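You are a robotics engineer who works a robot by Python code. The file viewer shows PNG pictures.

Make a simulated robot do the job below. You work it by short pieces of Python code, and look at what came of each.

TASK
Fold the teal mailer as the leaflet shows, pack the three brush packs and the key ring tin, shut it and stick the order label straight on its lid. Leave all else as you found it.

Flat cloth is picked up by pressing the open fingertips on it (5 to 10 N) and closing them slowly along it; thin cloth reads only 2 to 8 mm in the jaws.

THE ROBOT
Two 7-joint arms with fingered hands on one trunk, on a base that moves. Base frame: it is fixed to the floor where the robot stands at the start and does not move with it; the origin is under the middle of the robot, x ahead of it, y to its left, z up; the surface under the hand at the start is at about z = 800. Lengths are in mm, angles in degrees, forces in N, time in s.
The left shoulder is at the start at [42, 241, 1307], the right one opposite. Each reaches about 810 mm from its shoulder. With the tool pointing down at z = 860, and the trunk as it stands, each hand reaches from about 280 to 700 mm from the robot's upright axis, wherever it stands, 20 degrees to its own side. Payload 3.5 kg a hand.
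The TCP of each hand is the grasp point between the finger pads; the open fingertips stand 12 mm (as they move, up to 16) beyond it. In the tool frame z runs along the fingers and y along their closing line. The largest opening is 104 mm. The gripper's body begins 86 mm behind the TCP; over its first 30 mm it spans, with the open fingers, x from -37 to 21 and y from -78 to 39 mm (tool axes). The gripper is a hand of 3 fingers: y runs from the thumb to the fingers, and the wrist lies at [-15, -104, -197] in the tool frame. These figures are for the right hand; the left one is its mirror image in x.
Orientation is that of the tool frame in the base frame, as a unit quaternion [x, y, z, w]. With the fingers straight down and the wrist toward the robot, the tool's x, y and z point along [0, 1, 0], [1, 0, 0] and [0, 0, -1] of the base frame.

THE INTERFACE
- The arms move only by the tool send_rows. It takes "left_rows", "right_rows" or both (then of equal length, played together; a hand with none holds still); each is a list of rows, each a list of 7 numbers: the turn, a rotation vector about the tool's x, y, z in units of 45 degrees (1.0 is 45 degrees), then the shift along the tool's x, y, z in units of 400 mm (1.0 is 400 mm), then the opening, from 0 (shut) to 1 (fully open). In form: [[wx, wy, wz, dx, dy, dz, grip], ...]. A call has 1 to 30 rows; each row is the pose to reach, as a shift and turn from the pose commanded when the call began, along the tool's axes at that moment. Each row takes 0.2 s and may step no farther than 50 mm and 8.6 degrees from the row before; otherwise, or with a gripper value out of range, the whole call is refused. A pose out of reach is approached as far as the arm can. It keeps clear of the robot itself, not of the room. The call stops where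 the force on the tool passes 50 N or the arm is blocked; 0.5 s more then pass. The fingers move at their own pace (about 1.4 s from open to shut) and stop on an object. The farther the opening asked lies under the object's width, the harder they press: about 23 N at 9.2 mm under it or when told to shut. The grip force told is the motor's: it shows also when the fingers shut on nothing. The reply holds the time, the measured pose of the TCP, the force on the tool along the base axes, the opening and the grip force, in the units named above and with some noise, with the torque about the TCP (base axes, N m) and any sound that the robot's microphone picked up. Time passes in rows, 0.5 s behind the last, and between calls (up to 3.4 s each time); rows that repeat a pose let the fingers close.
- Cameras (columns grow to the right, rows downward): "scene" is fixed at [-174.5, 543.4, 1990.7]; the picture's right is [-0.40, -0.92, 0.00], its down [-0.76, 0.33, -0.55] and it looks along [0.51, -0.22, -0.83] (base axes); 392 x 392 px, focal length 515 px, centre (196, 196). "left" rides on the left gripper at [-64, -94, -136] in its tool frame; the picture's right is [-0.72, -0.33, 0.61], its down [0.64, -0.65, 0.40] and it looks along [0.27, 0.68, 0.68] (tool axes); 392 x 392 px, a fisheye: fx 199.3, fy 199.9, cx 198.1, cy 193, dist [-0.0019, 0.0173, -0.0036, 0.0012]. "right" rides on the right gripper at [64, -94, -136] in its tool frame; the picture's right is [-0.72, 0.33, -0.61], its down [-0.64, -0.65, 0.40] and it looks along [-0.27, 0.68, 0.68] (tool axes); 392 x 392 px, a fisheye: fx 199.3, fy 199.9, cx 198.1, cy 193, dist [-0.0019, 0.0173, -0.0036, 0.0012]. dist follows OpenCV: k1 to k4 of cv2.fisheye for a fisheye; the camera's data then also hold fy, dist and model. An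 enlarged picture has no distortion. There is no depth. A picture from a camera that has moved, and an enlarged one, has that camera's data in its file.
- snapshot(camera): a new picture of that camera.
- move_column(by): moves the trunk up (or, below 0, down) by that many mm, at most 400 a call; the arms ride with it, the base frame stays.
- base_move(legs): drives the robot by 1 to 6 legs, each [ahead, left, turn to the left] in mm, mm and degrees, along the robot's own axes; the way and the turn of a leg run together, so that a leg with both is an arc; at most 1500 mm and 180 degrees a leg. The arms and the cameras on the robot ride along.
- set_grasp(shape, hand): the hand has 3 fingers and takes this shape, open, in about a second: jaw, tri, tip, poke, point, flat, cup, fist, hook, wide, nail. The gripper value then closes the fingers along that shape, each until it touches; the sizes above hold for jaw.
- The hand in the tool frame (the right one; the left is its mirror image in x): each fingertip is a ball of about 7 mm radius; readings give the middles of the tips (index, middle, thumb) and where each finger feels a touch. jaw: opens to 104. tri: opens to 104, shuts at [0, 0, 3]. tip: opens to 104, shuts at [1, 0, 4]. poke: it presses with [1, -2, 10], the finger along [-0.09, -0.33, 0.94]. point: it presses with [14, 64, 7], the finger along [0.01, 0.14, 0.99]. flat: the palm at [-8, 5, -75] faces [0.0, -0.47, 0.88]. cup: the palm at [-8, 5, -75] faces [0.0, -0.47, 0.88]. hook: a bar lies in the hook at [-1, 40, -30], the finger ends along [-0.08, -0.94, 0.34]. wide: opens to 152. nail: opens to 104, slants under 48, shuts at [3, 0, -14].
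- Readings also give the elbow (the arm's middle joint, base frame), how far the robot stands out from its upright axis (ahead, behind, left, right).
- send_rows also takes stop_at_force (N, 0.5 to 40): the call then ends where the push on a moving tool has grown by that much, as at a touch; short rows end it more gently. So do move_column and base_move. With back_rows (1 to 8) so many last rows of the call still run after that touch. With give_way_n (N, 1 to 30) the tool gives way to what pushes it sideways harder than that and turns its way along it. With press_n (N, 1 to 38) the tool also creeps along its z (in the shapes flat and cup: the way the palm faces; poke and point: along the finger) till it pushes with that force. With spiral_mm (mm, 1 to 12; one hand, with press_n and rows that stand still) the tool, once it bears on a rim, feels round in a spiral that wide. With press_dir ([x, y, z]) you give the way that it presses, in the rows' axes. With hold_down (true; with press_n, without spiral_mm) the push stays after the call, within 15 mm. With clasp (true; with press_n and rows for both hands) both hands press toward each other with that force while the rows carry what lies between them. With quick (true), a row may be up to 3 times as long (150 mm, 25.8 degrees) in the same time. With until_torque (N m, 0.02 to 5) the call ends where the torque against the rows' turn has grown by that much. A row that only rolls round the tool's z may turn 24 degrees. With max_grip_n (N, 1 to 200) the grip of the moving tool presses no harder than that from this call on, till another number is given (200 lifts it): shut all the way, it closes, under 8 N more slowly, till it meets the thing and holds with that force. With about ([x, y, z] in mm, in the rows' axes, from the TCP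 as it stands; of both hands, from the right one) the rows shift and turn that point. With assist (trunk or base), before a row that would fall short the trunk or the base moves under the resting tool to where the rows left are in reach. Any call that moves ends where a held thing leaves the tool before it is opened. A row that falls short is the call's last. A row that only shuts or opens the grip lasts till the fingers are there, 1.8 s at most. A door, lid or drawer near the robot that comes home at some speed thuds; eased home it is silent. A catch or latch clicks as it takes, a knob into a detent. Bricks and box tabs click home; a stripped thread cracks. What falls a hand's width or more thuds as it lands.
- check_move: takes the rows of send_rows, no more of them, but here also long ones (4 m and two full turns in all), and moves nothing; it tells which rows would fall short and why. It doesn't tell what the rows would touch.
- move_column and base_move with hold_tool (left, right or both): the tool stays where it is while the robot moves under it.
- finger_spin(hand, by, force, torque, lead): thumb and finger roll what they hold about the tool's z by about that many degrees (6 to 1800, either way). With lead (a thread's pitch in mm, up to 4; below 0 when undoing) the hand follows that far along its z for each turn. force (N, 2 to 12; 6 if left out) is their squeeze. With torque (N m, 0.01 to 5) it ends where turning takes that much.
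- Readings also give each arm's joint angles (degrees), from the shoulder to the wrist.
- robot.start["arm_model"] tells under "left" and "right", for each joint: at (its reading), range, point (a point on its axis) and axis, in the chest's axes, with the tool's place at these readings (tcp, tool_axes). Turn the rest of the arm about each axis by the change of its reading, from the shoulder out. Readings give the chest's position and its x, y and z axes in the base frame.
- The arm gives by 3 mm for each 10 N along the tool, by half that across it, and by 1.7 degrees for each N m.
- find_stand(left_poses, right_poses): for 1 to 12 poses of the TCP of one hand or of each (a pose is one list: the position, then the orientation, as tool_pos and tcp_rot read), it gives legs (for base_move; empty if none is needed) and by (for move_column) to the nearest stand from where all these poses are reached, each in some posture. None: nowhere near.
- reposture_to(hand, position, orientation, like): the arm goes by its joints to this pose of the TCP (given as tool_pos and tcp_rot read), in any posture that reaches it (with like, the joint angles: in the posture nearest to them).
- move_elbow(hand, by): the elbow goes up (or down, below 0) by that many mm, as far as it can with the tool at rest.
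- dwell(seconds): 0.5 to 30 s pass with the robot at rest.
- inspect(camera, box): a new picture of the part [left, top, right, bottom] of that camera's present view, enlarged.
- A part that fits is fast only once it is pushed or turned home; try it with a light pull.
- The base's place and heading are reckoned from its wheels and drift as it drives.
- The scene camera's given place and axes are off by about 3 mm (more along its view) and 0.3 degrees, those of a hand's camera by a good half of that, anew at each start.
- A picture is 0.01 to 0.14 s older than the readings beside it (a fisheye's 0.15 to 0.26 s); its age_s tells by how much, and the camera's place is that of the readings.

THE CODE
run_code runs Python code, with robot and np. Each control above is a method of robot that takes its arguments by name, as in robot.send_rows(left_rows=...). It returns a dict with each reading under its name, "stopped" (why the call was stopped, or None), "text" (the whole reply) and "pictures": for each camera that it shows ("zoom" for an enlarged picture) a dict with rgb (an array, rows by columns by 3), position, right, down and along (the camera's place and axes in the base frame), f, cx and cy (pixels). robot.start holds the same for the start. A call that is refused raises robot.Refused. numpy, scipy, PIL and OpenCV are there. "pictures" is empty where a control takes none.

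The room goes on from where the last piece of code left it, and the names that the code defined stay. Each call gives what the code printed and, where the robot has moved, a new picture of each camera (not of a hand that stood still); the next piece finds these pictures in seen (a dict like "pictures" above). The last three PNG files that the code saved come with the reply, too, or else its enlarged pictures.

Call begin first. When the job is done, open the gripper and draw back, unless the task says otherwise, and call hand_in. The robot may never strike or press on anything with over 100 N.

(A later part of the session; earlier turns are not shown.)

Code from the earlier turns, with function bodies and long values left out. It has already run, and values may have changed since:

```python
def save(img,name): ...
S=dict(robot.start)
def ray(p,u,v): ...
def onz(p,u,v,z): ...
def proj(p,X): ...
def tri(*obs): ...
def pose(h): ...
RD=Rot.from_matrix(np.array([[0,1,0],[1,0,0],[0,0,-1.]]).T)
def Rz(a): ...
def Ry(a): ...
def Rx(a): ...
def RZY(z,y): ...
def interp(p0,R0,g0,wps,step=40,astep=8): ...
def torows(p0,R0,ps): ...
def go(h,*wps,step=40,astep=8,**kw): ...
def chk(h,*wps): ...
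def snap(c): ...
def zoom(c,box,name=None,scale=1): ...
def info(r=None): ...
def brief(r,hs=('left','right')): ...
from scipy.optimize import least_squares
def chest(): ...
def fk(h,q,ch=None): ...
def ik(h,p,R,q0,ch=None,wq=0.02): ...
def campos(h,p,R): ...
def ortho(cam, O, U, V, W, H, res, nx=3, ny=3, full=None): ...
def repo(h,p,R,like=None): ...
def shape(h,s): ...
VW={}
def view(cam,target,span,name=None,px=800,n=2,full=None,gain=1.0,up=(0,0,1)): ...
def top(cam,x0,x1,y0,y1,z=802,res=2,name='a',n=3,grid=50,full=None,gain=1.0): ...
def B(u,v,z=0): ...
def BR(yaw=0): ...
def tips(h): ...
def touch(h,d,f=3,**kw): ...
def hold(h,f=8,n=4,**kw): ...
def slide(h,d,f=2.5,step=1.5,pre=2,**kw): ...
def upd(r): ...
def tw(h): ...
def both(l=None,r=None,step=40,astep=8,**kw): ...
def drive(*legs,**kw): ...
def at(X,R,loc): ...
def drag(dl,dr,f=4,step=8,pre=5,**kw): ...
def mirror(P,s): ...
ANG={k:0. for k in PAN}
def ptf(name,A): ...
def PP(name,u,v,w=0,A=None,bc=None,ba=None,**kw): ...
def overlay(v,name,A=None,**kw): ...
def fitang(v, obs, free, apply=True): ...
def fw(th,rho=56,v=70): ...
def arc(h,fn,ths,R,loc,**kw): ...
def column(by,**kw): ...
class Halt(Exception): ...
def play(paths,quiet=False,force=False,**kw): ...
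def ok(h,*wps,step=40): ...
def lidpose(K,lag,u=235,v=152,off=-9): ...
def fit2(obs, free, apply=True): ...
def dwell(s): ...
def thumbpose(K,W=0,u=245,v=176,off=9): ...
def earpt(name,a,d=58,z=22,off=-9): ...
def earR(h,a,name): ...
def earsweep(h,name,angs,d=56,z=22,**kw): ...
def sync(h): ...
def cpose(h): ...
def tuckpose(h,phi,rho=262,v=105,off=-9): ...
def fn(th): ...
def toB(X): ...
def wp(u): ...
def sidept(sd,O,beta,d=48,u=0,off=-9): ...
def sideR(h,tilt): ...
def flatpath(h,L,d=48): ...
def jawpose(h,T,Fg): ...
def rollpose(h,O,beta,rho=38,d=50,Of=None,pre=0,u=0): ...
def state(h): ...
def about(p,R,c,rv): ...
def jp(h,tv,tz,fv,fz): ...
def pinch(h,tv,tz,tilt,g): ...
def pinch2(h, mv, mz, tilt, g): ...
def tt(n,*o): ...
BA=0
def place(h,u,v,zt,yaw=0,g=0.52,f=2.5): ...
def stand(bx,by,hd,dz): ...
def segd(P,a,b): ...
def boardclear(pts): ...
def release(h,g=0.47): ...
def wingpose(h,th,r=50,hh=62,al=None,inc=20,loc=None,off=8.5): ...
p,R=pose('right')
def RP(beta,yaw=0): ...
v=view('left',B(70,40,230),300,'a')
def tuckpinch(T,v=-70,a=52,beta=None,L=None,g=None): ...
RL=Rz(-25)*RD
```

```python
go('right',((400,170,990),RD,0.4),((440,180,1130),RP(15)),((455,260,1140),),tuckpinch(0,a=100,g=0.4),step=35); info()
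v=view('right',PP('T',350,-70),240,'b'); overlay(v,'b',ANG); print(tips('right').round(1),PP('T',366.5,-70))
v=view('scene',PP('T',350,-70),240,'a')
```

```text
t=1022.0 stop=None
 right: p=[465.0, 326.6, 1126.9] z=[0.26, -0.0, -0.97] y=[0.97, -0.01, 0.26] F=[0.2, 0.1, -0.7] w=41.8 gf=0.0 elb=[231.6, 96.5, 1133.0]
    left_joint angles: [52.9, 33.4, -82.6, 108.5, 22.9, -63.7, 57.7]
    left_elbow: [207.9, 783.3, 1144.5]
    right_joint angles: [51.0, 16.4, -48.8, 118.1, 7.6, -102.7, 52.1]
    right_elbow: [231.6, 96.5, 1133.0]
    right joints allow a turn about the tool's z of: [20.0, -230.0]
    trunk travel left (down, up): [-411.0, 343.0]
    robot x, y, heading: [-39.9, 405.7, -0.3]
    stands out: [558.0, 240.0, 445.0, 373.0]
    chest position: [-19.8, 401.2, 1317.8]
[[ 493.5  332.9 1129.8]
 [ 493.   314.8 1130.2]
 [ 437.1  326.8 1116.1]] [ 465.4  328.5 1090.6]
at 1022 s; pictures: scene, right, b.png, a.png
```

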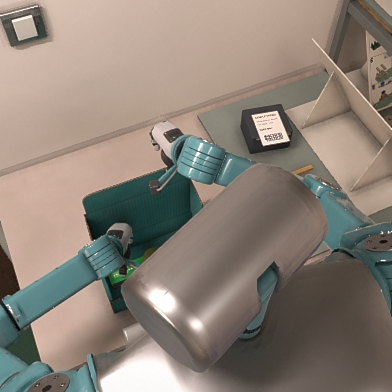

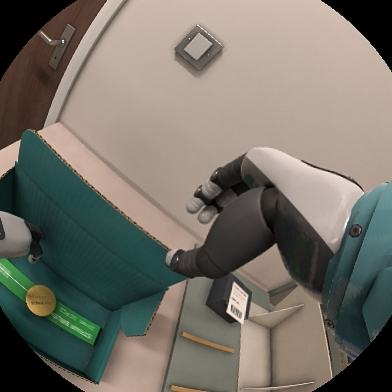

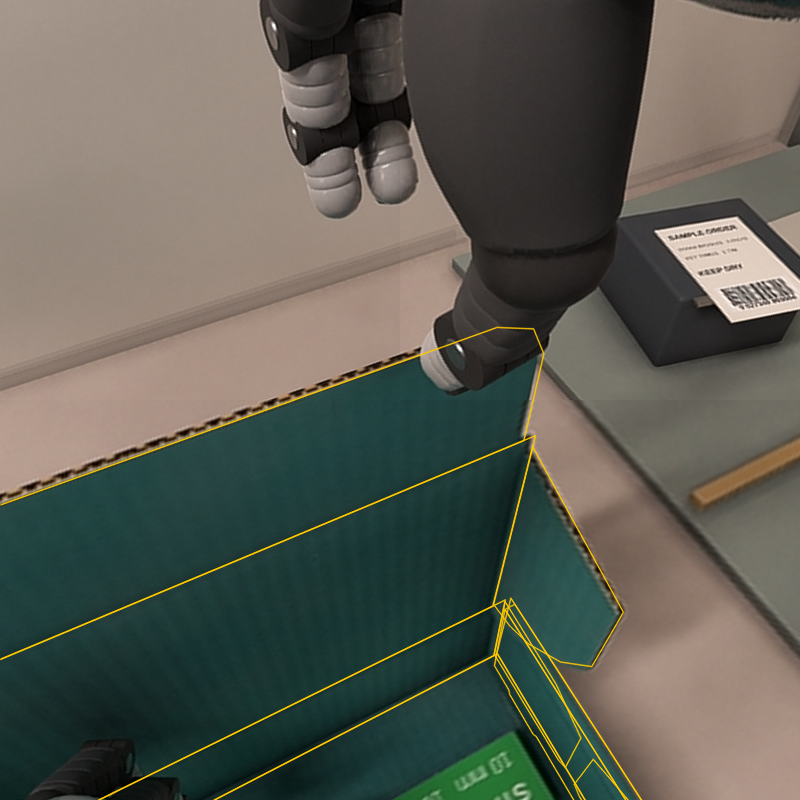

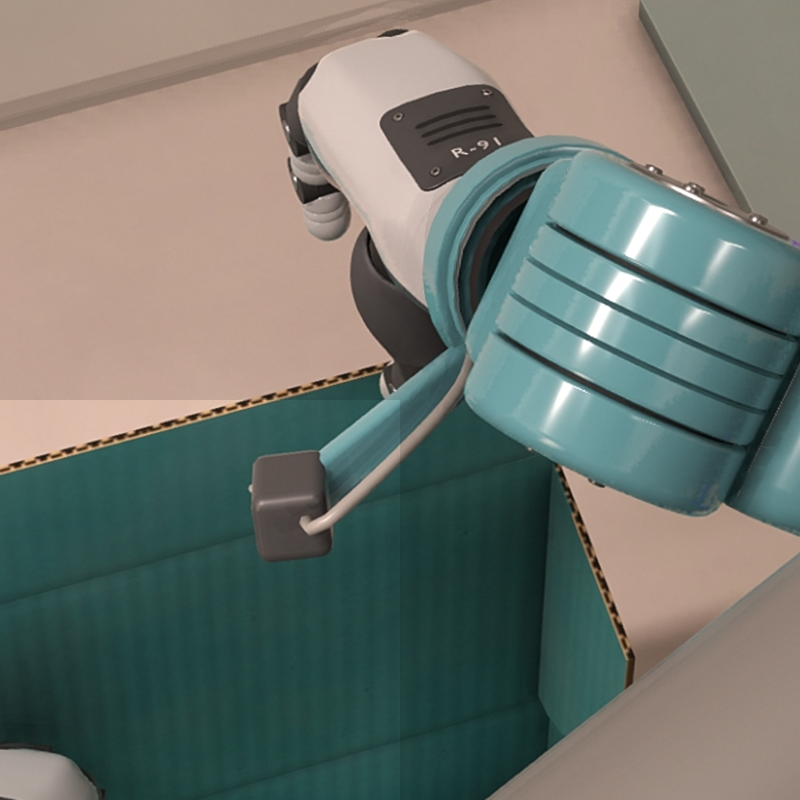

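```python
go('left',(B(4,68,28),),step=15,stop_at_force=3,quiet=True)
touch('left',(0,0,-16),3,quiet=True)
hold('left',16); print(tips('left').round(1))
w=tuckpinch(0,g=0.4); go('right',w,step=12,quiet=True)
w=tuckpinch(0,g=0.0); go('right',w,w,w,max_grip_n=12); print(S['right_touch'])
print(ok('right',*[tuckpinch(t) for t in range(5,106,5)]))
go('right',*[tuckpinch(t) for t in range(3,46,3)]); print(S['right_touch'])
v=view('right',PP('T',320,-30,T=45),300,'b'); overlay(v,'b',dict(ANG,T=45))
v=view('scene',PP('T',300,0),360,'a'); overlay(v,'a',dict(ANG,T=45))
```

```text
>stopped in row 4 (left hand): the force on the tool changed by as much as was asked; the commanded pose now lies on the row's line, as far along as the tool got
t=1028.6 stop=None
 left: p=[395.9, 465.8, 813.5] z=[0.01, -0.0, -1.0] y=[0.91, -0.42, 0.01] F=[-2.5, 1.5, 16.1] w=72.9 gf=0.1 elb=[191.0, 758.4, 1108.6]
[[433.9 442.  809.9]
 [438.  458.1 810. ]
 [354.4 484.  810.2]]
t=1033.0 stop=None
 right: p=[465.8, 326.9, 1079.8] z=[0.26, 0.0, -0.97] y=[0.97, -0.01, 0.26] F=[-0.3, -0.5, 0.6] w=0.0 gf=12.6 elb=[211.8, 90.6, 1110.6]
[[7.3, -1.3, 1.8], [-11.2, -2.0, 3.2], [-0.2, -6.0, 4.0]]
ok
t=1036.5 stop=None
 right: p=[426.7, 330.1, 1071.2] z=[0.73, 0.01, -0.69] y=[0.69, 0.0, 0.73] F=[-3.2, -0.4, 11.7] w=0.0 gf=12.1 elb=[140.0, 50.8, 1073.6]
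[[5.8, 5.8, -12.2], [-11.2, 0.8, 3.4], [-0.9, -4.3, 4.7]]
at 1037 s; pictures: scene, right, left, b.png, a.png
```

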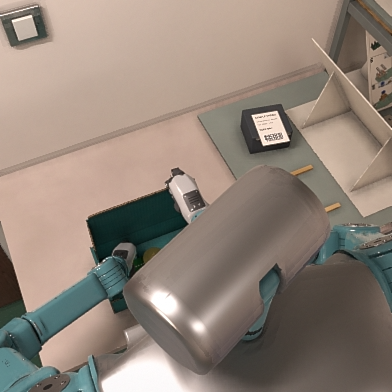

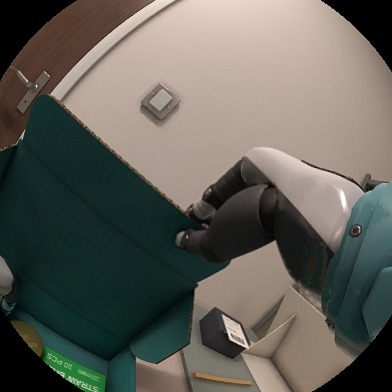

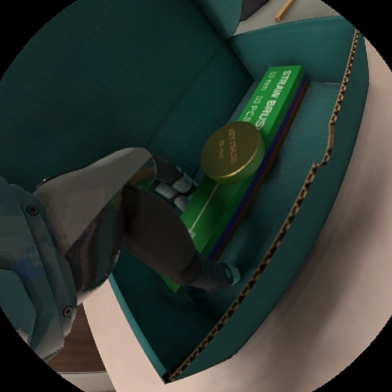

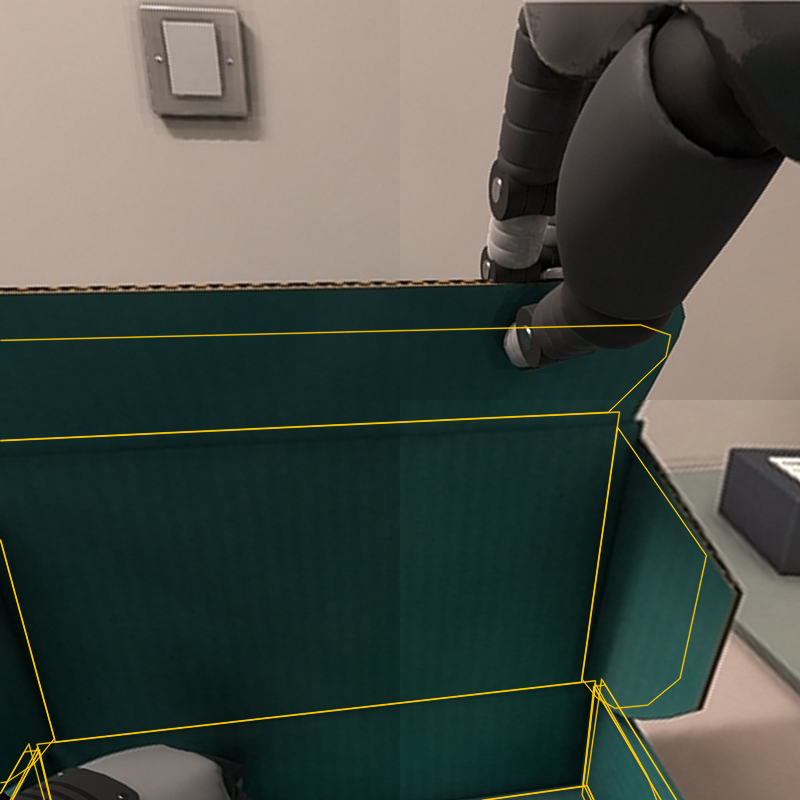

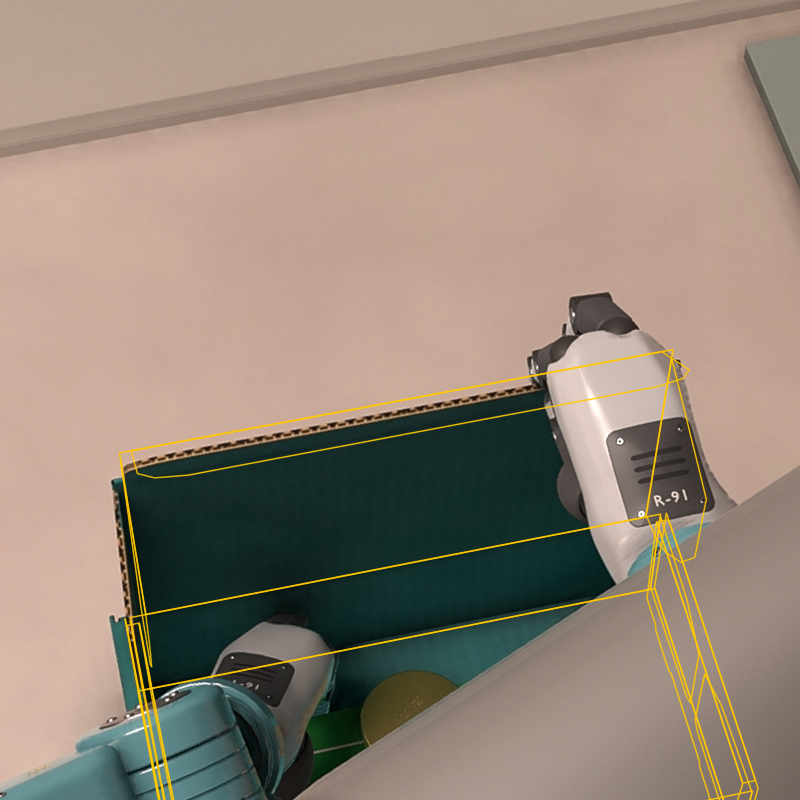

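```python
v=VW['b']
def angfit(v,pts,lines,free,A0=None):
    A0=dict(A0 or ANG)
    def f(x):
        A=dict(A0); A.update(dict(zip(free,x))); e=[]
        for pan,u,vv,px,py in pts: e+=list(proj(v,PP(pan,u,vv,0,A)[None])[0]-[px,py])
        for pan,u,px,py in lines:
            a,b=proj(v,np.array([PP(pan,u,-100,0,A),PP(pan,u,0,0,A)])); d=(b-a)/np.linalg.norm(b-a); e.append(d[0]*(py-a[1])-d[1]*(px-a[0]))
        return e
    s=least_squares(f,[A0[k] for k in free]); print(dict(zip(free,s.x.round(1))),s.fun.round(1)); A0.update(dict(zip(free,s.x))); return A0
A=angfit(v,[('L',300.5,-127.7,641,421),('Wr',271,-191.7,740,592),('Wr',218,-191.7,703,712)],[('T',366.5,100,288),('T',366.5,450,284),('L',299.5,100,453)],['K','L','T'],dict(ANG,T=20))
overlay(v,'b',A); print(PP('T',299.5,-70,0,A),PP('T',366.5,-70,0,A),tips('right').round(1),S['right_ft_torque'],S['left_wrist_force'])
```

```text
{'K': np.float64(97.1), 'L': np.float64(-4.1), 'T': np.float64(22.5)} [-0.8  3.1 -3.  -1.1 -0.7  2.7  0.3 -0.3  0.5]
[ 450.6  328.5 1022.9] [ 421.7  328.5 1083.4] [[ 433.3  335.  1071.1]
 [ 432.2  318.9 1071.2]
 [ 422.9  330.4 1063.1]] [0.05, 0.17, -0.03] [0.2, -0.4, 16.1]
at 1037 s; pictures: b.png
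```

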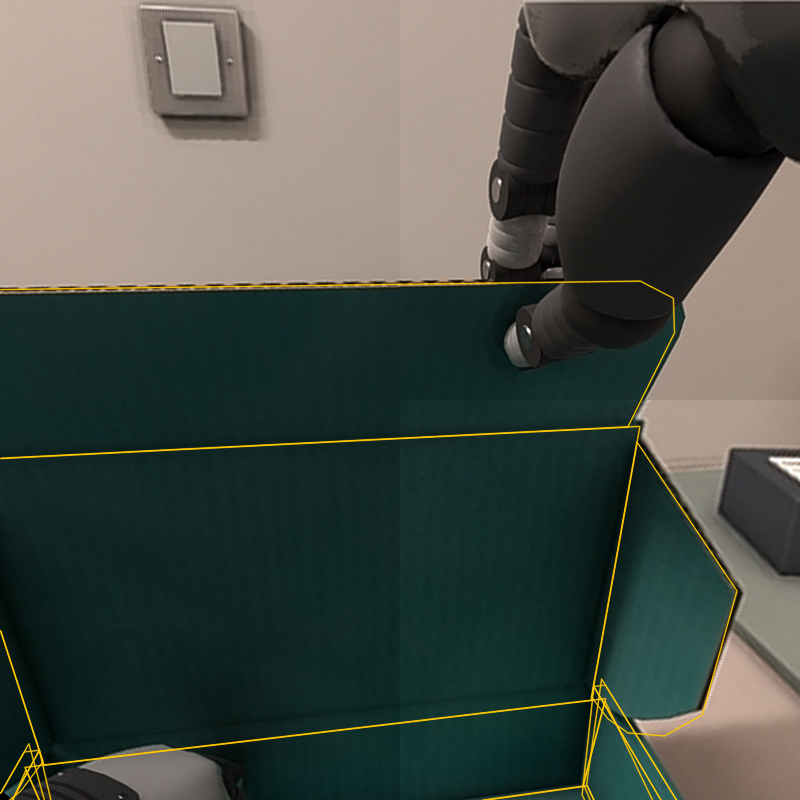

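```python
go('right',*[tuckpinch(t,L=5) for t in range(45,73,3)]); print(S['right_touch'],S['right_ft_torque'],S['left_wrist_force'])
v=view('right',PP('T',320,-30,T=70),300,'b'); overlay(v,'b',dict(ANG,T=72,L=5))
v=view('scene',PP('T',300,0),360,'a'); overlay(v,'a',dict(ANG,T=72,L=5))
```

```text
t=1039.1 stop=None
 right: p=[406.3, 329.1, 1044.6] z=[0.91, 0.0, -0.42] y=[0.42, -0.0, 0.91] F=[-1.9, -1.1, 7.5] w=0.0 gf=12.2 elb=[108.5, 43.9, 1060.2]
[[5.2, 0.2, 5.4], [-10.2, 0.3, 3.7], [0.1, -2.5, 2.3]] [-0.05, -0.03, 0.0] [0.6, -0.4, 16.1]
at 1039 s; pictures: scene, right, b.png, a.png
```

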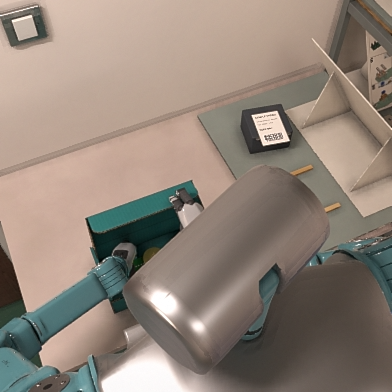

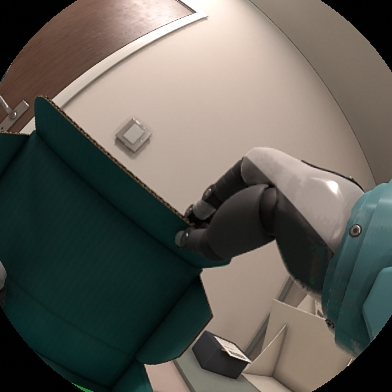

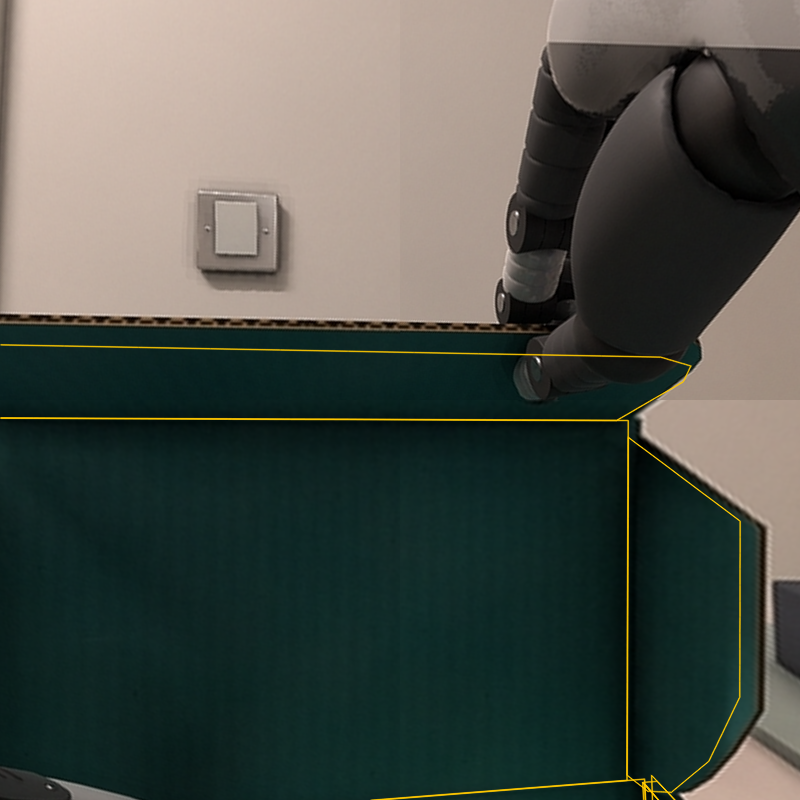

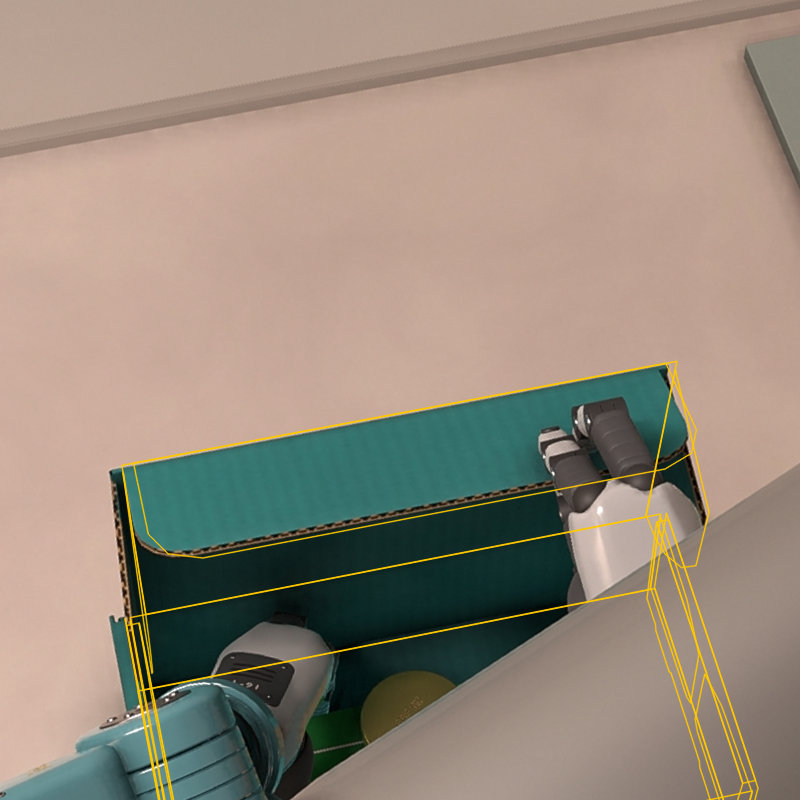

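```python
go('right',*[tuckpinch(t,L=5) for t in list(range(75,109,3))]); print(S['right_touch'],S['right_ft_torque'],S['left_wrist_force'])
v=view('scene',PP('T',300,0),360,'c',n=1); overlay(v,'c',dict(ANG,T=100,L=5))
go('right',*[tuckpinch(t,L=5) for t in list(range(104,63,-4))]); 
w=tuckpinch(66,L=5,g=0.35); go('right',w,w,w,w,max_grip_n=200,quiet=True)
v=view('right',PP('T',320,-30,T=70),300,'b'); overlay(v,'b',dict(ANG,T=65,L=5))
v=view('scene',PP('T',300,0),360,'a'); overlay(v,'a',dict(ANG,T=65,L=5)); print(S['right_touch'],S['right_wrist_force'])
```

```text
t=1042.0 stop=None
 right: p=[407.2, 328.4, 1009.1] z=[1.0, 0.01, 0.0] y=[0.0, -0.0, 1.0] F=[-1.8, -0.2, 6.4] w=0.0 gf=11.8 elb=[115.2, 89.2, 1044.8]
[[4.9, 0.1, 5.9], [-10.1, -0.3, 4.9], [0.2, -4.2, 0.7]] [-0.05, -0.13, 0.01] [0.6, 0.3, 15.6]
t=1044.5 stop=None
 right: p=[410.2, 329.0, 1046.4] z=[0.86, 0.01, -0.51] y=[0.51, 0.0, 0.86] F=[-0.8, 2.2, -0.3] w=0.0 gf=12.3 elb=[109.1, 47.7, 1060.6]
None [-0.6, -0.6, -0.1]
at 1046 s; pictures: scene, right, c.png, b.png, a.png
```

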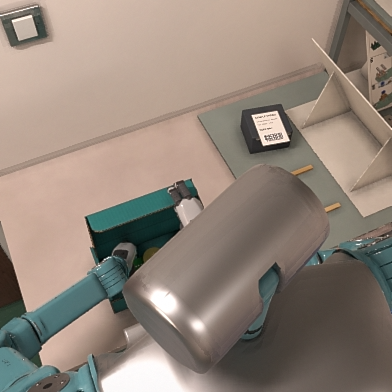

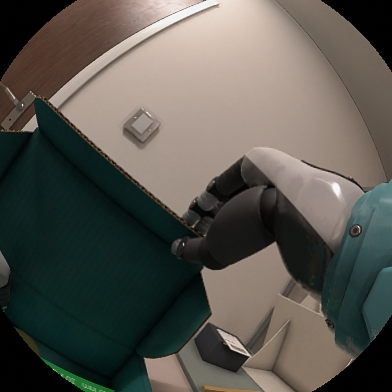

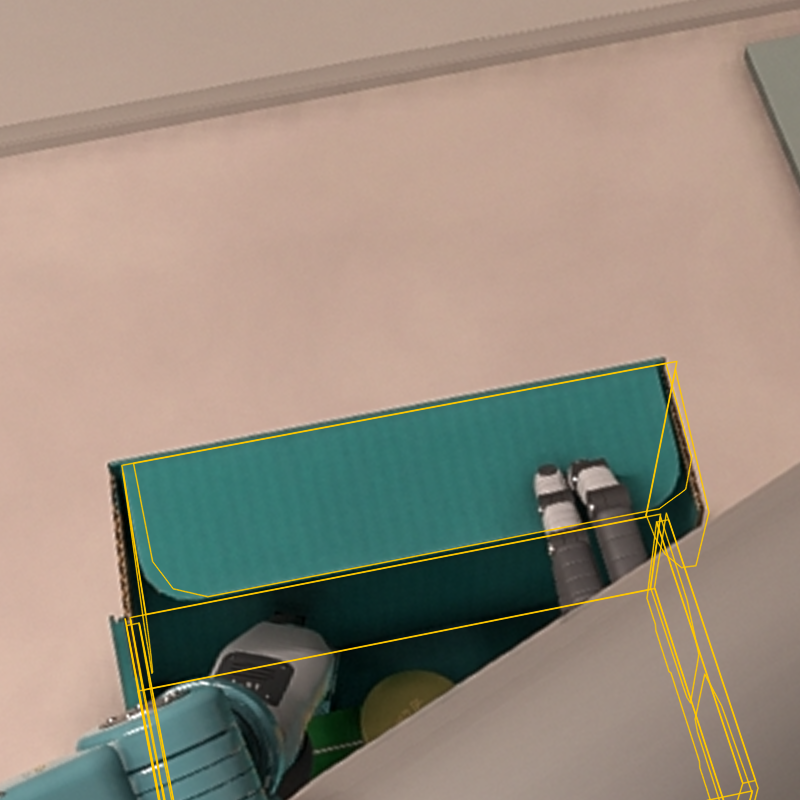

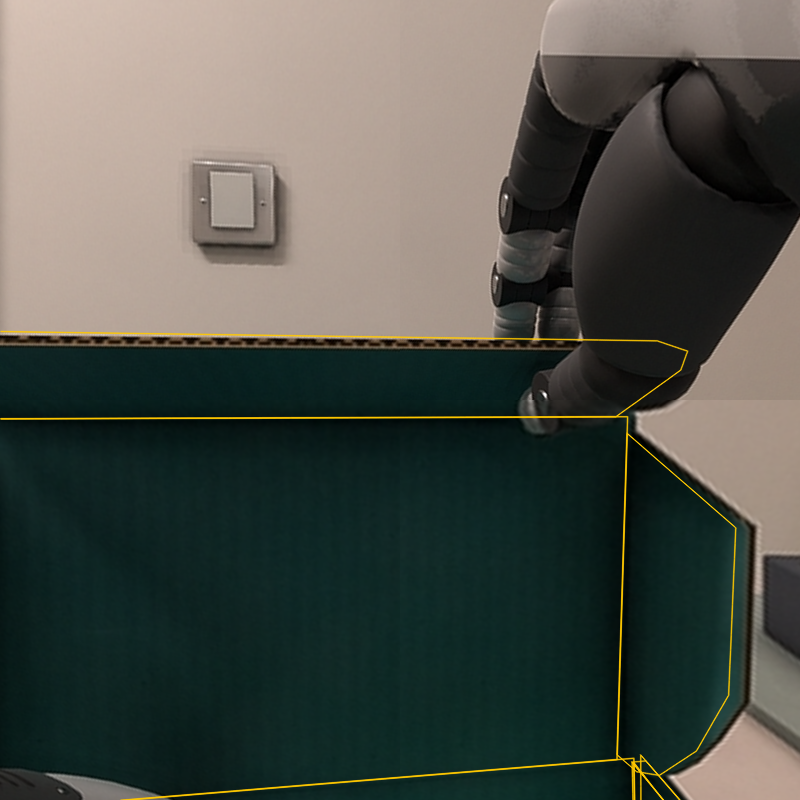

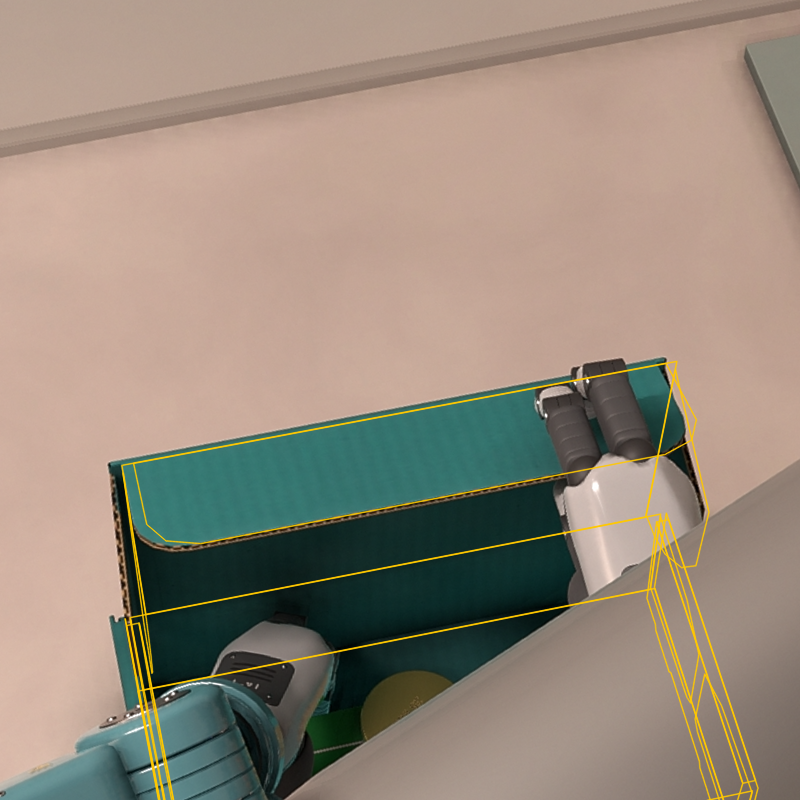

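```python
ANG.update(K=89,L=4,T=66)
p,R=cpose('right')
go('right',(p-R.apply([0,0,45]),),step=15,quiet=True)
go('right',((385,300,1125),RP(25),0.45),step=30,quiet=True)
p,R=pose('left'); go('left',(p+[-2,0,12],Rz(-25)*RD),step=4,quiet=True)
go('left',(B(0,68,60),),(B(-35,70,110),),((310,490,940),),((310,650,940),Rz(-45)*RD,0.5),((430,660,900),Rz(-80)*RD),step=30); info()
v=view('left',B(20,60,130),380,'a'); overlay(v,'a',ANG)
v=view('right',B(20,0,180),380,'b'); overlay(v,'b',ANG)
```

```text
t=1053.6 stop=None
 left: p=[427.8, 658.9, 901.0] z=[-0.0, 0.0, -1.0] y=[0.17, -0.99, -0.0] F=[0.0, -0.6, 0.4] w=51.7 gf=0.0 elb=[185.7, 856.0, 1212.7]
    left_joint angles: [63.4, 50.8, -85.9, 75.7, 114.9, -49.9, -73.8]
    left_elbow: [185.7, 856.0, 1212.7]
    right_joint angles: [36.0, 21.4, -50.6, 140.6, -10.5, -105.9, 50.1]
    right_elbow: [171.6, 69.6, 1080.5]
    left joints allow a turn about the tool's z of: [110.0, -20.0]
    trunk travel left (down, up): [-411.0, 343.0]
    robot x, y, heading: [-39.9, 405.7, -0.3]
    stands out: [511.0, 240.0, 519.0, 404.0]
    chest position: [-19.7, 399.9, 1318.9]
at 1054 s; pictures: scene, right, left, a.png, b.png
```

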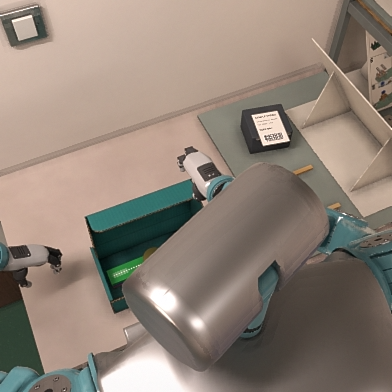

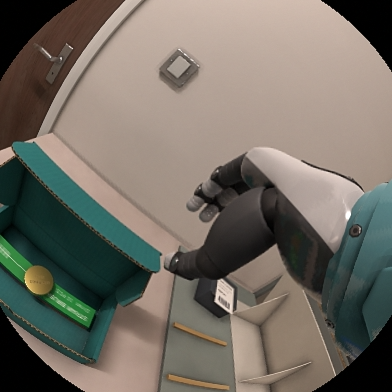

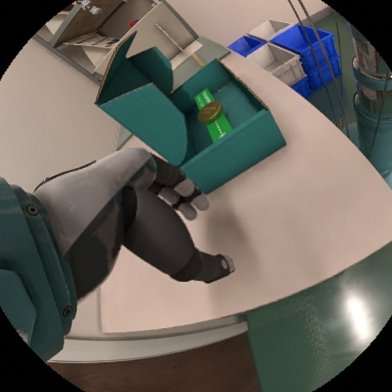

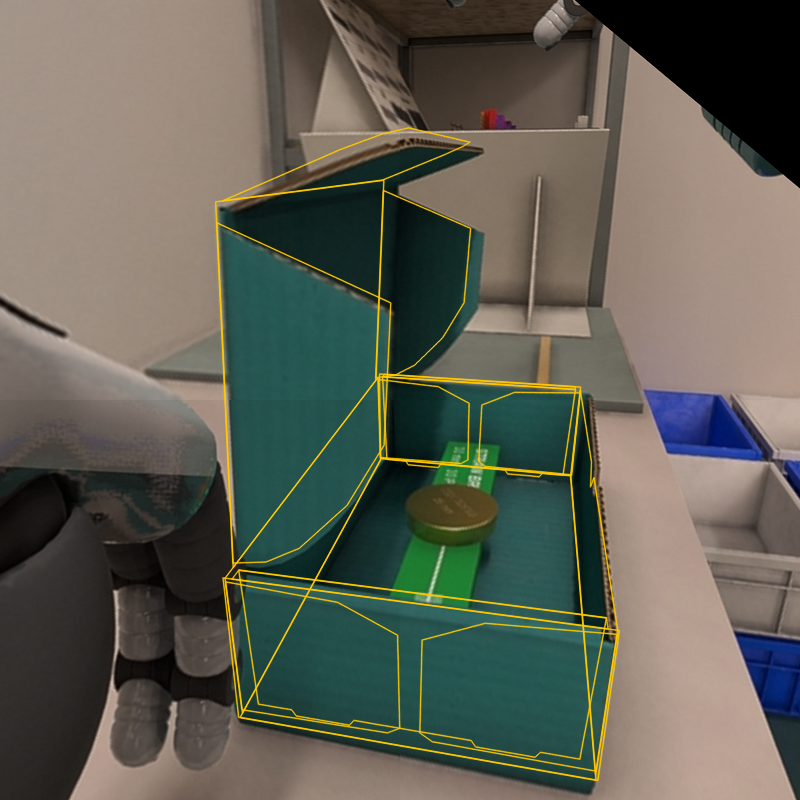

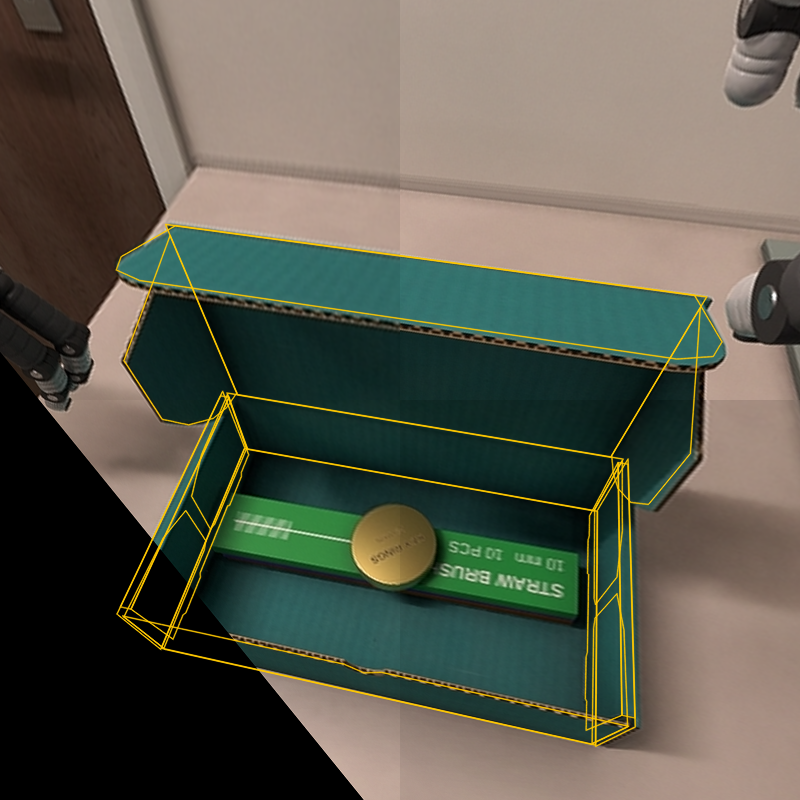

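```python
ANG.update(K=89,L=4.5,T=68)
def lidgeom(psi,T):
    A=dict(ANG,L=90+psi-ANG['K'],T=T); return A
def straddle(psi,T,beta,v=-15,a=43,gap=0.5,Dmin=50):
    A=lidgeom(psi,T); R=RP(beta); yv=R.apply([0,1,0])
    Pt=PP('T',299.5+a,v,-9.5,A); Cn=PP('L',299.5,v,0,A); Hn=PP('L',149.8,v,0,A)
    D=Dmin
    while True:
        Pf=Pt+yv*D+R.apply([0,0,1])
        nrm=PP('L',299.5,v,-1,A)-Cn
        if segd(Pf,Cn,Hn)>=8.5+gap and (Pf-Cn)@nrm>0: break
        D+=0.25
    c=(Pf-Cn)@(Hn-Cn)/149.7
    g=(D-15)/103
    return at(Pt,R,[0,-D/2,3]),R,float(np.clip(g,0,1)),D,c
path=[(3.5,68,-8),(5,80,-8),(8,88,-8),(15,86,-10),(22,83,-10),(30,80,-10),(38,77,-8),(45,75,-5),(54,74,1),(62,73,8),(63,90,18),(63,108,27),(68.5,108,32)]
q=np.array(S['right_joint angles'],float)
for ps,T,b in path:
    p,R,g,D,c=straddle(ps,T,b); q,e1,e2=ik('right',p,R,q)
    print(ps,T,b,np.round(p),round(g,2),D,round(c),np.round(q),round(e1,1),round(e2,1))
```

```text
3.5 68 -8 [ 447.  384. 1046.] 0.34 50 -14 [  46.   -1.  -42.   96.   10. -107.   44.] 0.0 0.0
5 80 -8 [ 439.  384. 1036.] 0.34 50 -5 [  44.    0.  -43.   98.    9. -106.   45.] 0.0 0.0
8 88 -8 [ 431.  384. 1026.] 0.38 54.25 5 [  43.    1.  -44.   99.    8. -106.   45.] 0.0 0.0
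15 86 -10 [ 414.  384. 1018.] 0.41 57.0 13 [  41.    1.  -44.  101.    8. -108.   46.] 0.0 0.0
22 83 -10 [ 399.  384. 1009.] 0.44 60.25 18 [  38.    2.  -46.  104.    7. -108.   47.] 0.0 0.0
30 80 -10 [383. 384. 995.] 0.49 65.75 26 [  35.    3.  -47.  106.    6. -108.   49.] 0.0 0.0
38 77 -8 [369. 384. 980.] 0.55 71.25 33 [  32.    5.  -50.  109.    3. -106.   50.] 0.0 0.0
45 75 -5 [359. 384. 966.] 0.59 76.0 39 [  29.    6.  -53.  112.   -1. -103.   53.] 0.0 0.0
54 74 1 [348. 384. 947.] 0.64 80.75 44 [ 25.  10. -58. 114.  -9. -97.  56.] 0.0 0.0
62 73 8 [339. 384. 929.] 0.65 82.0 45 [ 21.  12. -63. 115. -18. -91.  62.] 0.0 0.0
63 90 18 [342. 384. 922.] 0.58 74.75 44 [ 19.  15. -68. 113. -31. -85.  68.] 0.0 0.0
63 108 27 [347. 384. 919.] 0.5 66.25 44 [ 18.  16. -73. 110. -43. -81.  76.] 0.0 0.0
68.5 108 32 [344. 384. 907.] 0.5 66.5 45 [ 17.  17. -76. 106. -50. -78.  82.] 0.0 0.0
at 1054 s; pictures: none, as the robot has not moved
```

```python
def thumbon(psi,T,beta,g,v=-15,a=43,off=9.5):
    A=lidgeom(psi,T); R=RP(beta); D=15+103*g
    return at(PP('T',299.5+a,v,-off,A),R,[0,-D/2,3]),R,g
def dense(path,dpsi=2.0,dT=3.0):
    out=[]
    for a,b in zip(path[:-1],path[1:]):
        n=int(max(np.ceil(abs(b[0]-a[0])/dpsi),np.ceil(abs(b[1]-a[1])/dT),1))
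        out+=[tuple(np.array(a)+(np.array(b)-np.array(a))*i/n) for i in range(1,n+1)]
    return out
w=thumbon(3.5,68,-8,0.5,off=22)
go('right',(w[0]+[-10,0,40],w[1],0.5),w,step=25,quiet=True); print(tips('right').round(1))
P1=dense([(3.5,62,-8),(3.5,68,-8),(5,80,-8),(8,88,-8),(15,87,-10),(22,84,-10),(30,81,-10)])
go('right',*[thumbon(ps,T,b,0.5) for ps,T,b in P1]); print(S['right_touch'])
v=view('left',B(20,60,130),380,'a'); overlay(v,'a',lidgeom(30,81))
v=view('right',B(0,0,140),380,'b'); overlay(v,'b',lidgeom(30,81))
```

```text
[[ 487.9  390.2 1048.4]
 [ 488.   371.7 1049.2]
 [ 422.1  384.1 1059.5]]
t=1060.7 stop=None
 right: p=[384.1, 382.6, 995.2] z=[-0.17, -0.0, -0.99] y=[0.99, -0.0, -0.17] F=[0.5, -0.1, 3.3] w=53.2 gf=0.0 elb=[237.7, 107.5, 1135.5]
[[5.9, 29.0, 8.9], [-10.8, 28.8, 8.1], [-0.5, -32.0, 9.3]]
at 1061 s; pictures: scene, right, a.png, b.png
```

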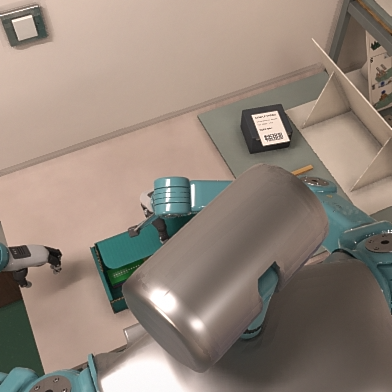

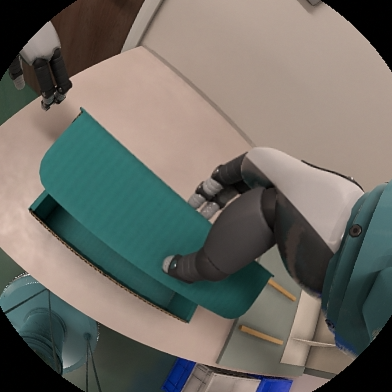

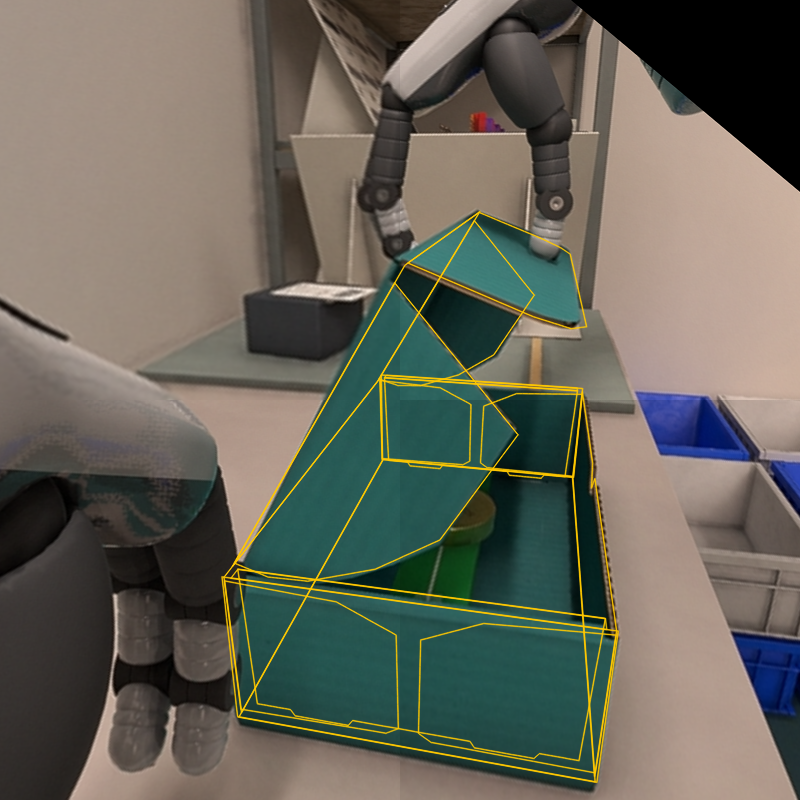

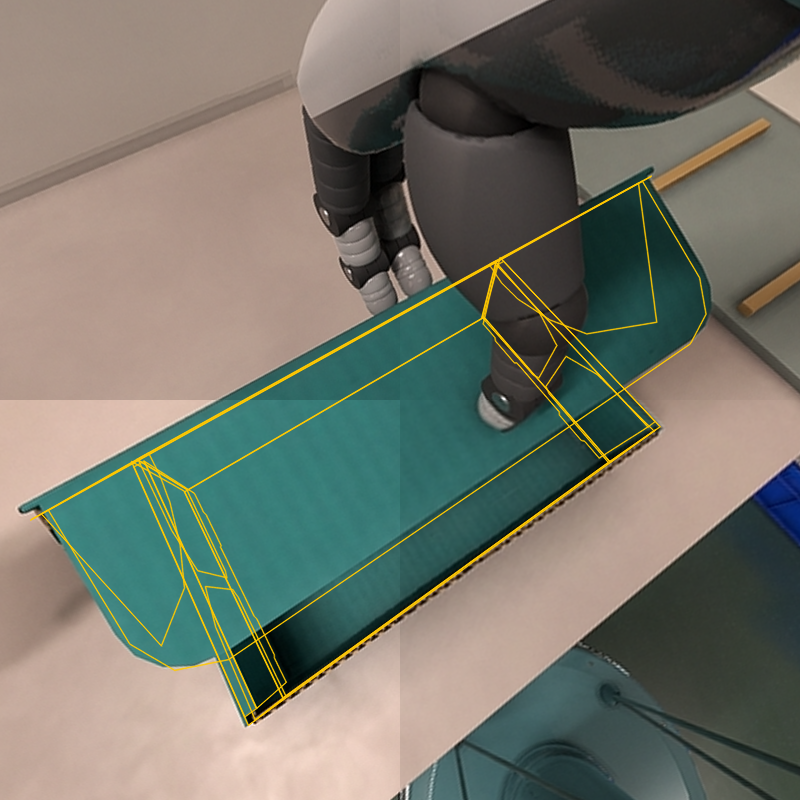

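```python
P2=dense([(30,81,-10),(45,79,0),(59,78,12)])
go('right',*[thumbon(ps,T,b,0.5) for ps,T,b in P2]); print(S['right_touch'])
v=view('left',B(0,60,100),320,'a'); overlay(v,'a',lidgeom(59,78))
v=view('right',B(-30,0,100),380,'b'); overlay(v,'b',lidgeom(59,78))
```

```text
t=1064.1 stop=None
 right: p=[334.0, 384.4, 936.2] z=[0.21, -0.0, -0.98] y=[0.98, 0.01, 0.21] F=[-0.1, -0.3, 3.2] w=51.7 gf=0.1 elb=[189.2, 86.6, 1088.2]
[None, [-10.7, 32.2, 11.9], [0.1, -29.4, 9.0]]
at 1064 s; pictures: scene, right, a.png, b.png
```

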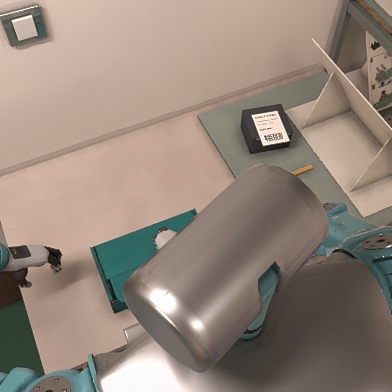

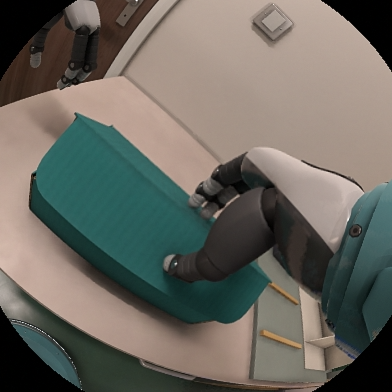

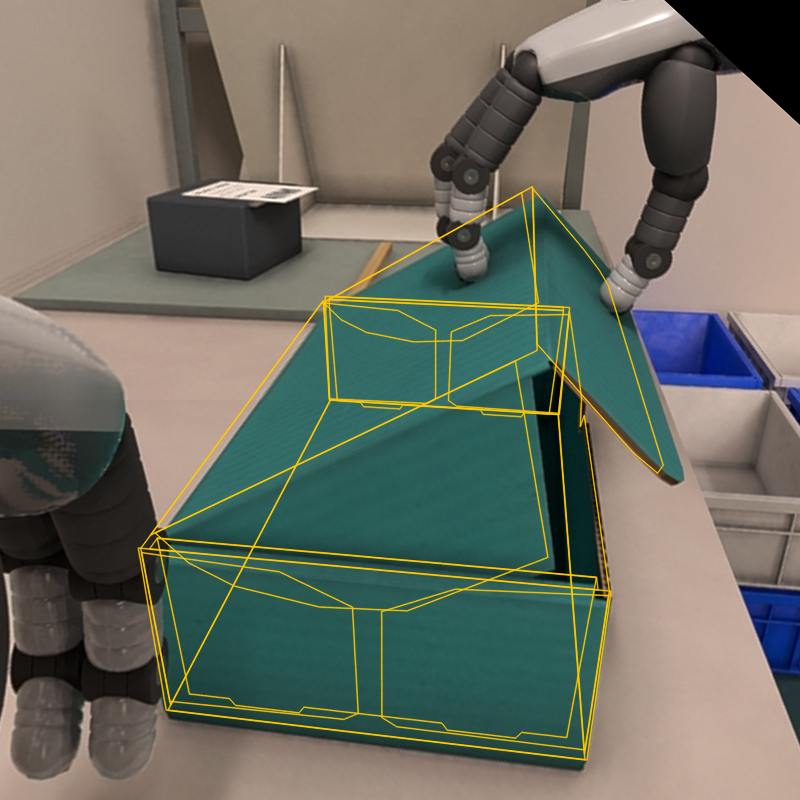

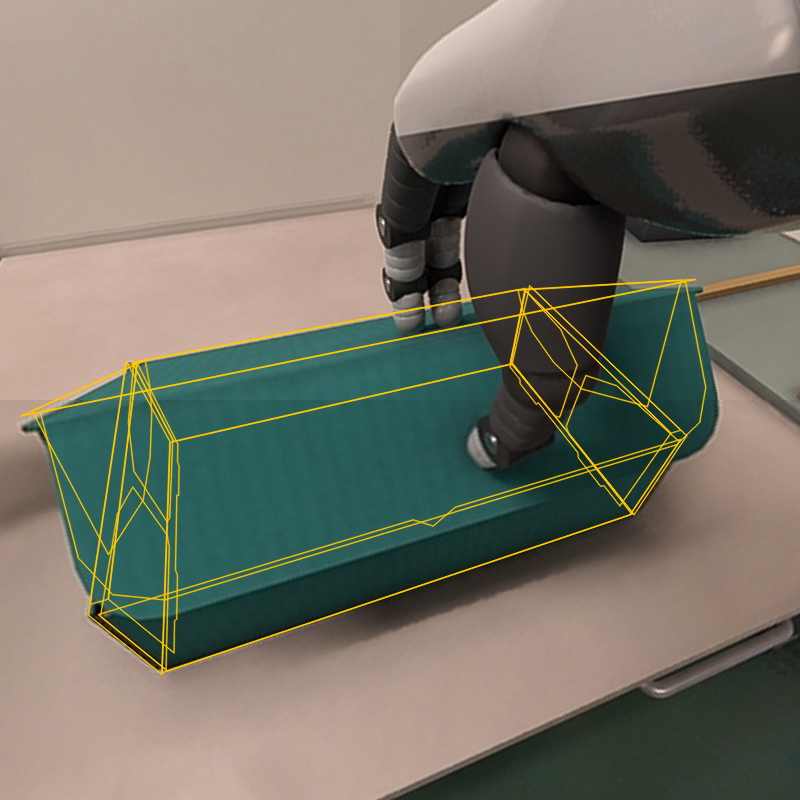

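```python
RA=Ry(-12)*Rz(-90)*RD; print(RA.as_matrix().round(2))
wA=[((520,640,930),RA,1.0),((520,400,930),),((515,385,862),)]
print(ok('left',*wA))
q=np.array(S['left_joint angles'],float)
for w in wA:
    q,e1,e2=ik('left',np.array(w[0],float),RA,q); pts=fk('left',q)[2]; print(np.round(q),round(e1,1),round(e2,1),np.round(pts[3]),round(np.linalg.norm(pts[5]-pts[1])))
```

```text
[[ 1.   0.   0.2]
 [ 0.  -1.  -0. ]
 [ 0.2  0.  -1. ]]
ok
[ 68.  38. -82.  57. 116. -56. -92.] 0.0 0.0 [ 235.  805. 1213.] 538
[ 72.  10. -91.  52. 104. -43. -65.] 0.0 0.0 [ 283.  669. 1209.] 546
[ 64.   0. -87.  32. 107. -42. -81.] 0.0 0.0 [ 266.  614. 1173.] 573
at 1064 s; pictures: scene
```

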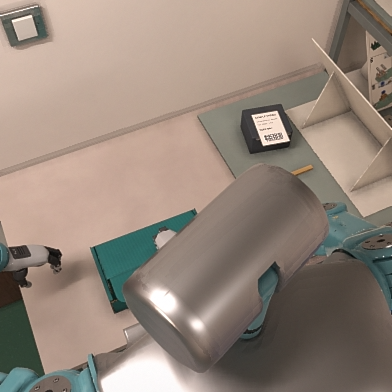

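```python
go('left',((520,640,930),RA,1.0),((515,400,930),),((508,385,860),),step=30); print(tips('left').round(1))
v=view('left',B(70,-15,60),240,'a'); overlay(v,'a',lidgeom(60,74))
v=view('scene',B(70,-15,60),300,'b')
```

```text
t=1067.8 stop=None
 left: p=[509.0, 386.0, 860.5] z=[0.2, -0.0, -0.98] y=[0.0, -1.0, 0.0] F=[-0.1, -0.1, 0.4] w=95.8 gf=0.1 elb=[267.1, 630.8, 1167.6]
[[503.9 327.9 856.6]
 [520.8 326.2 859.2]
 [508.5 445.5 858.3]]
at 1069 s; pictures: scene, left, a.png, b.png
```

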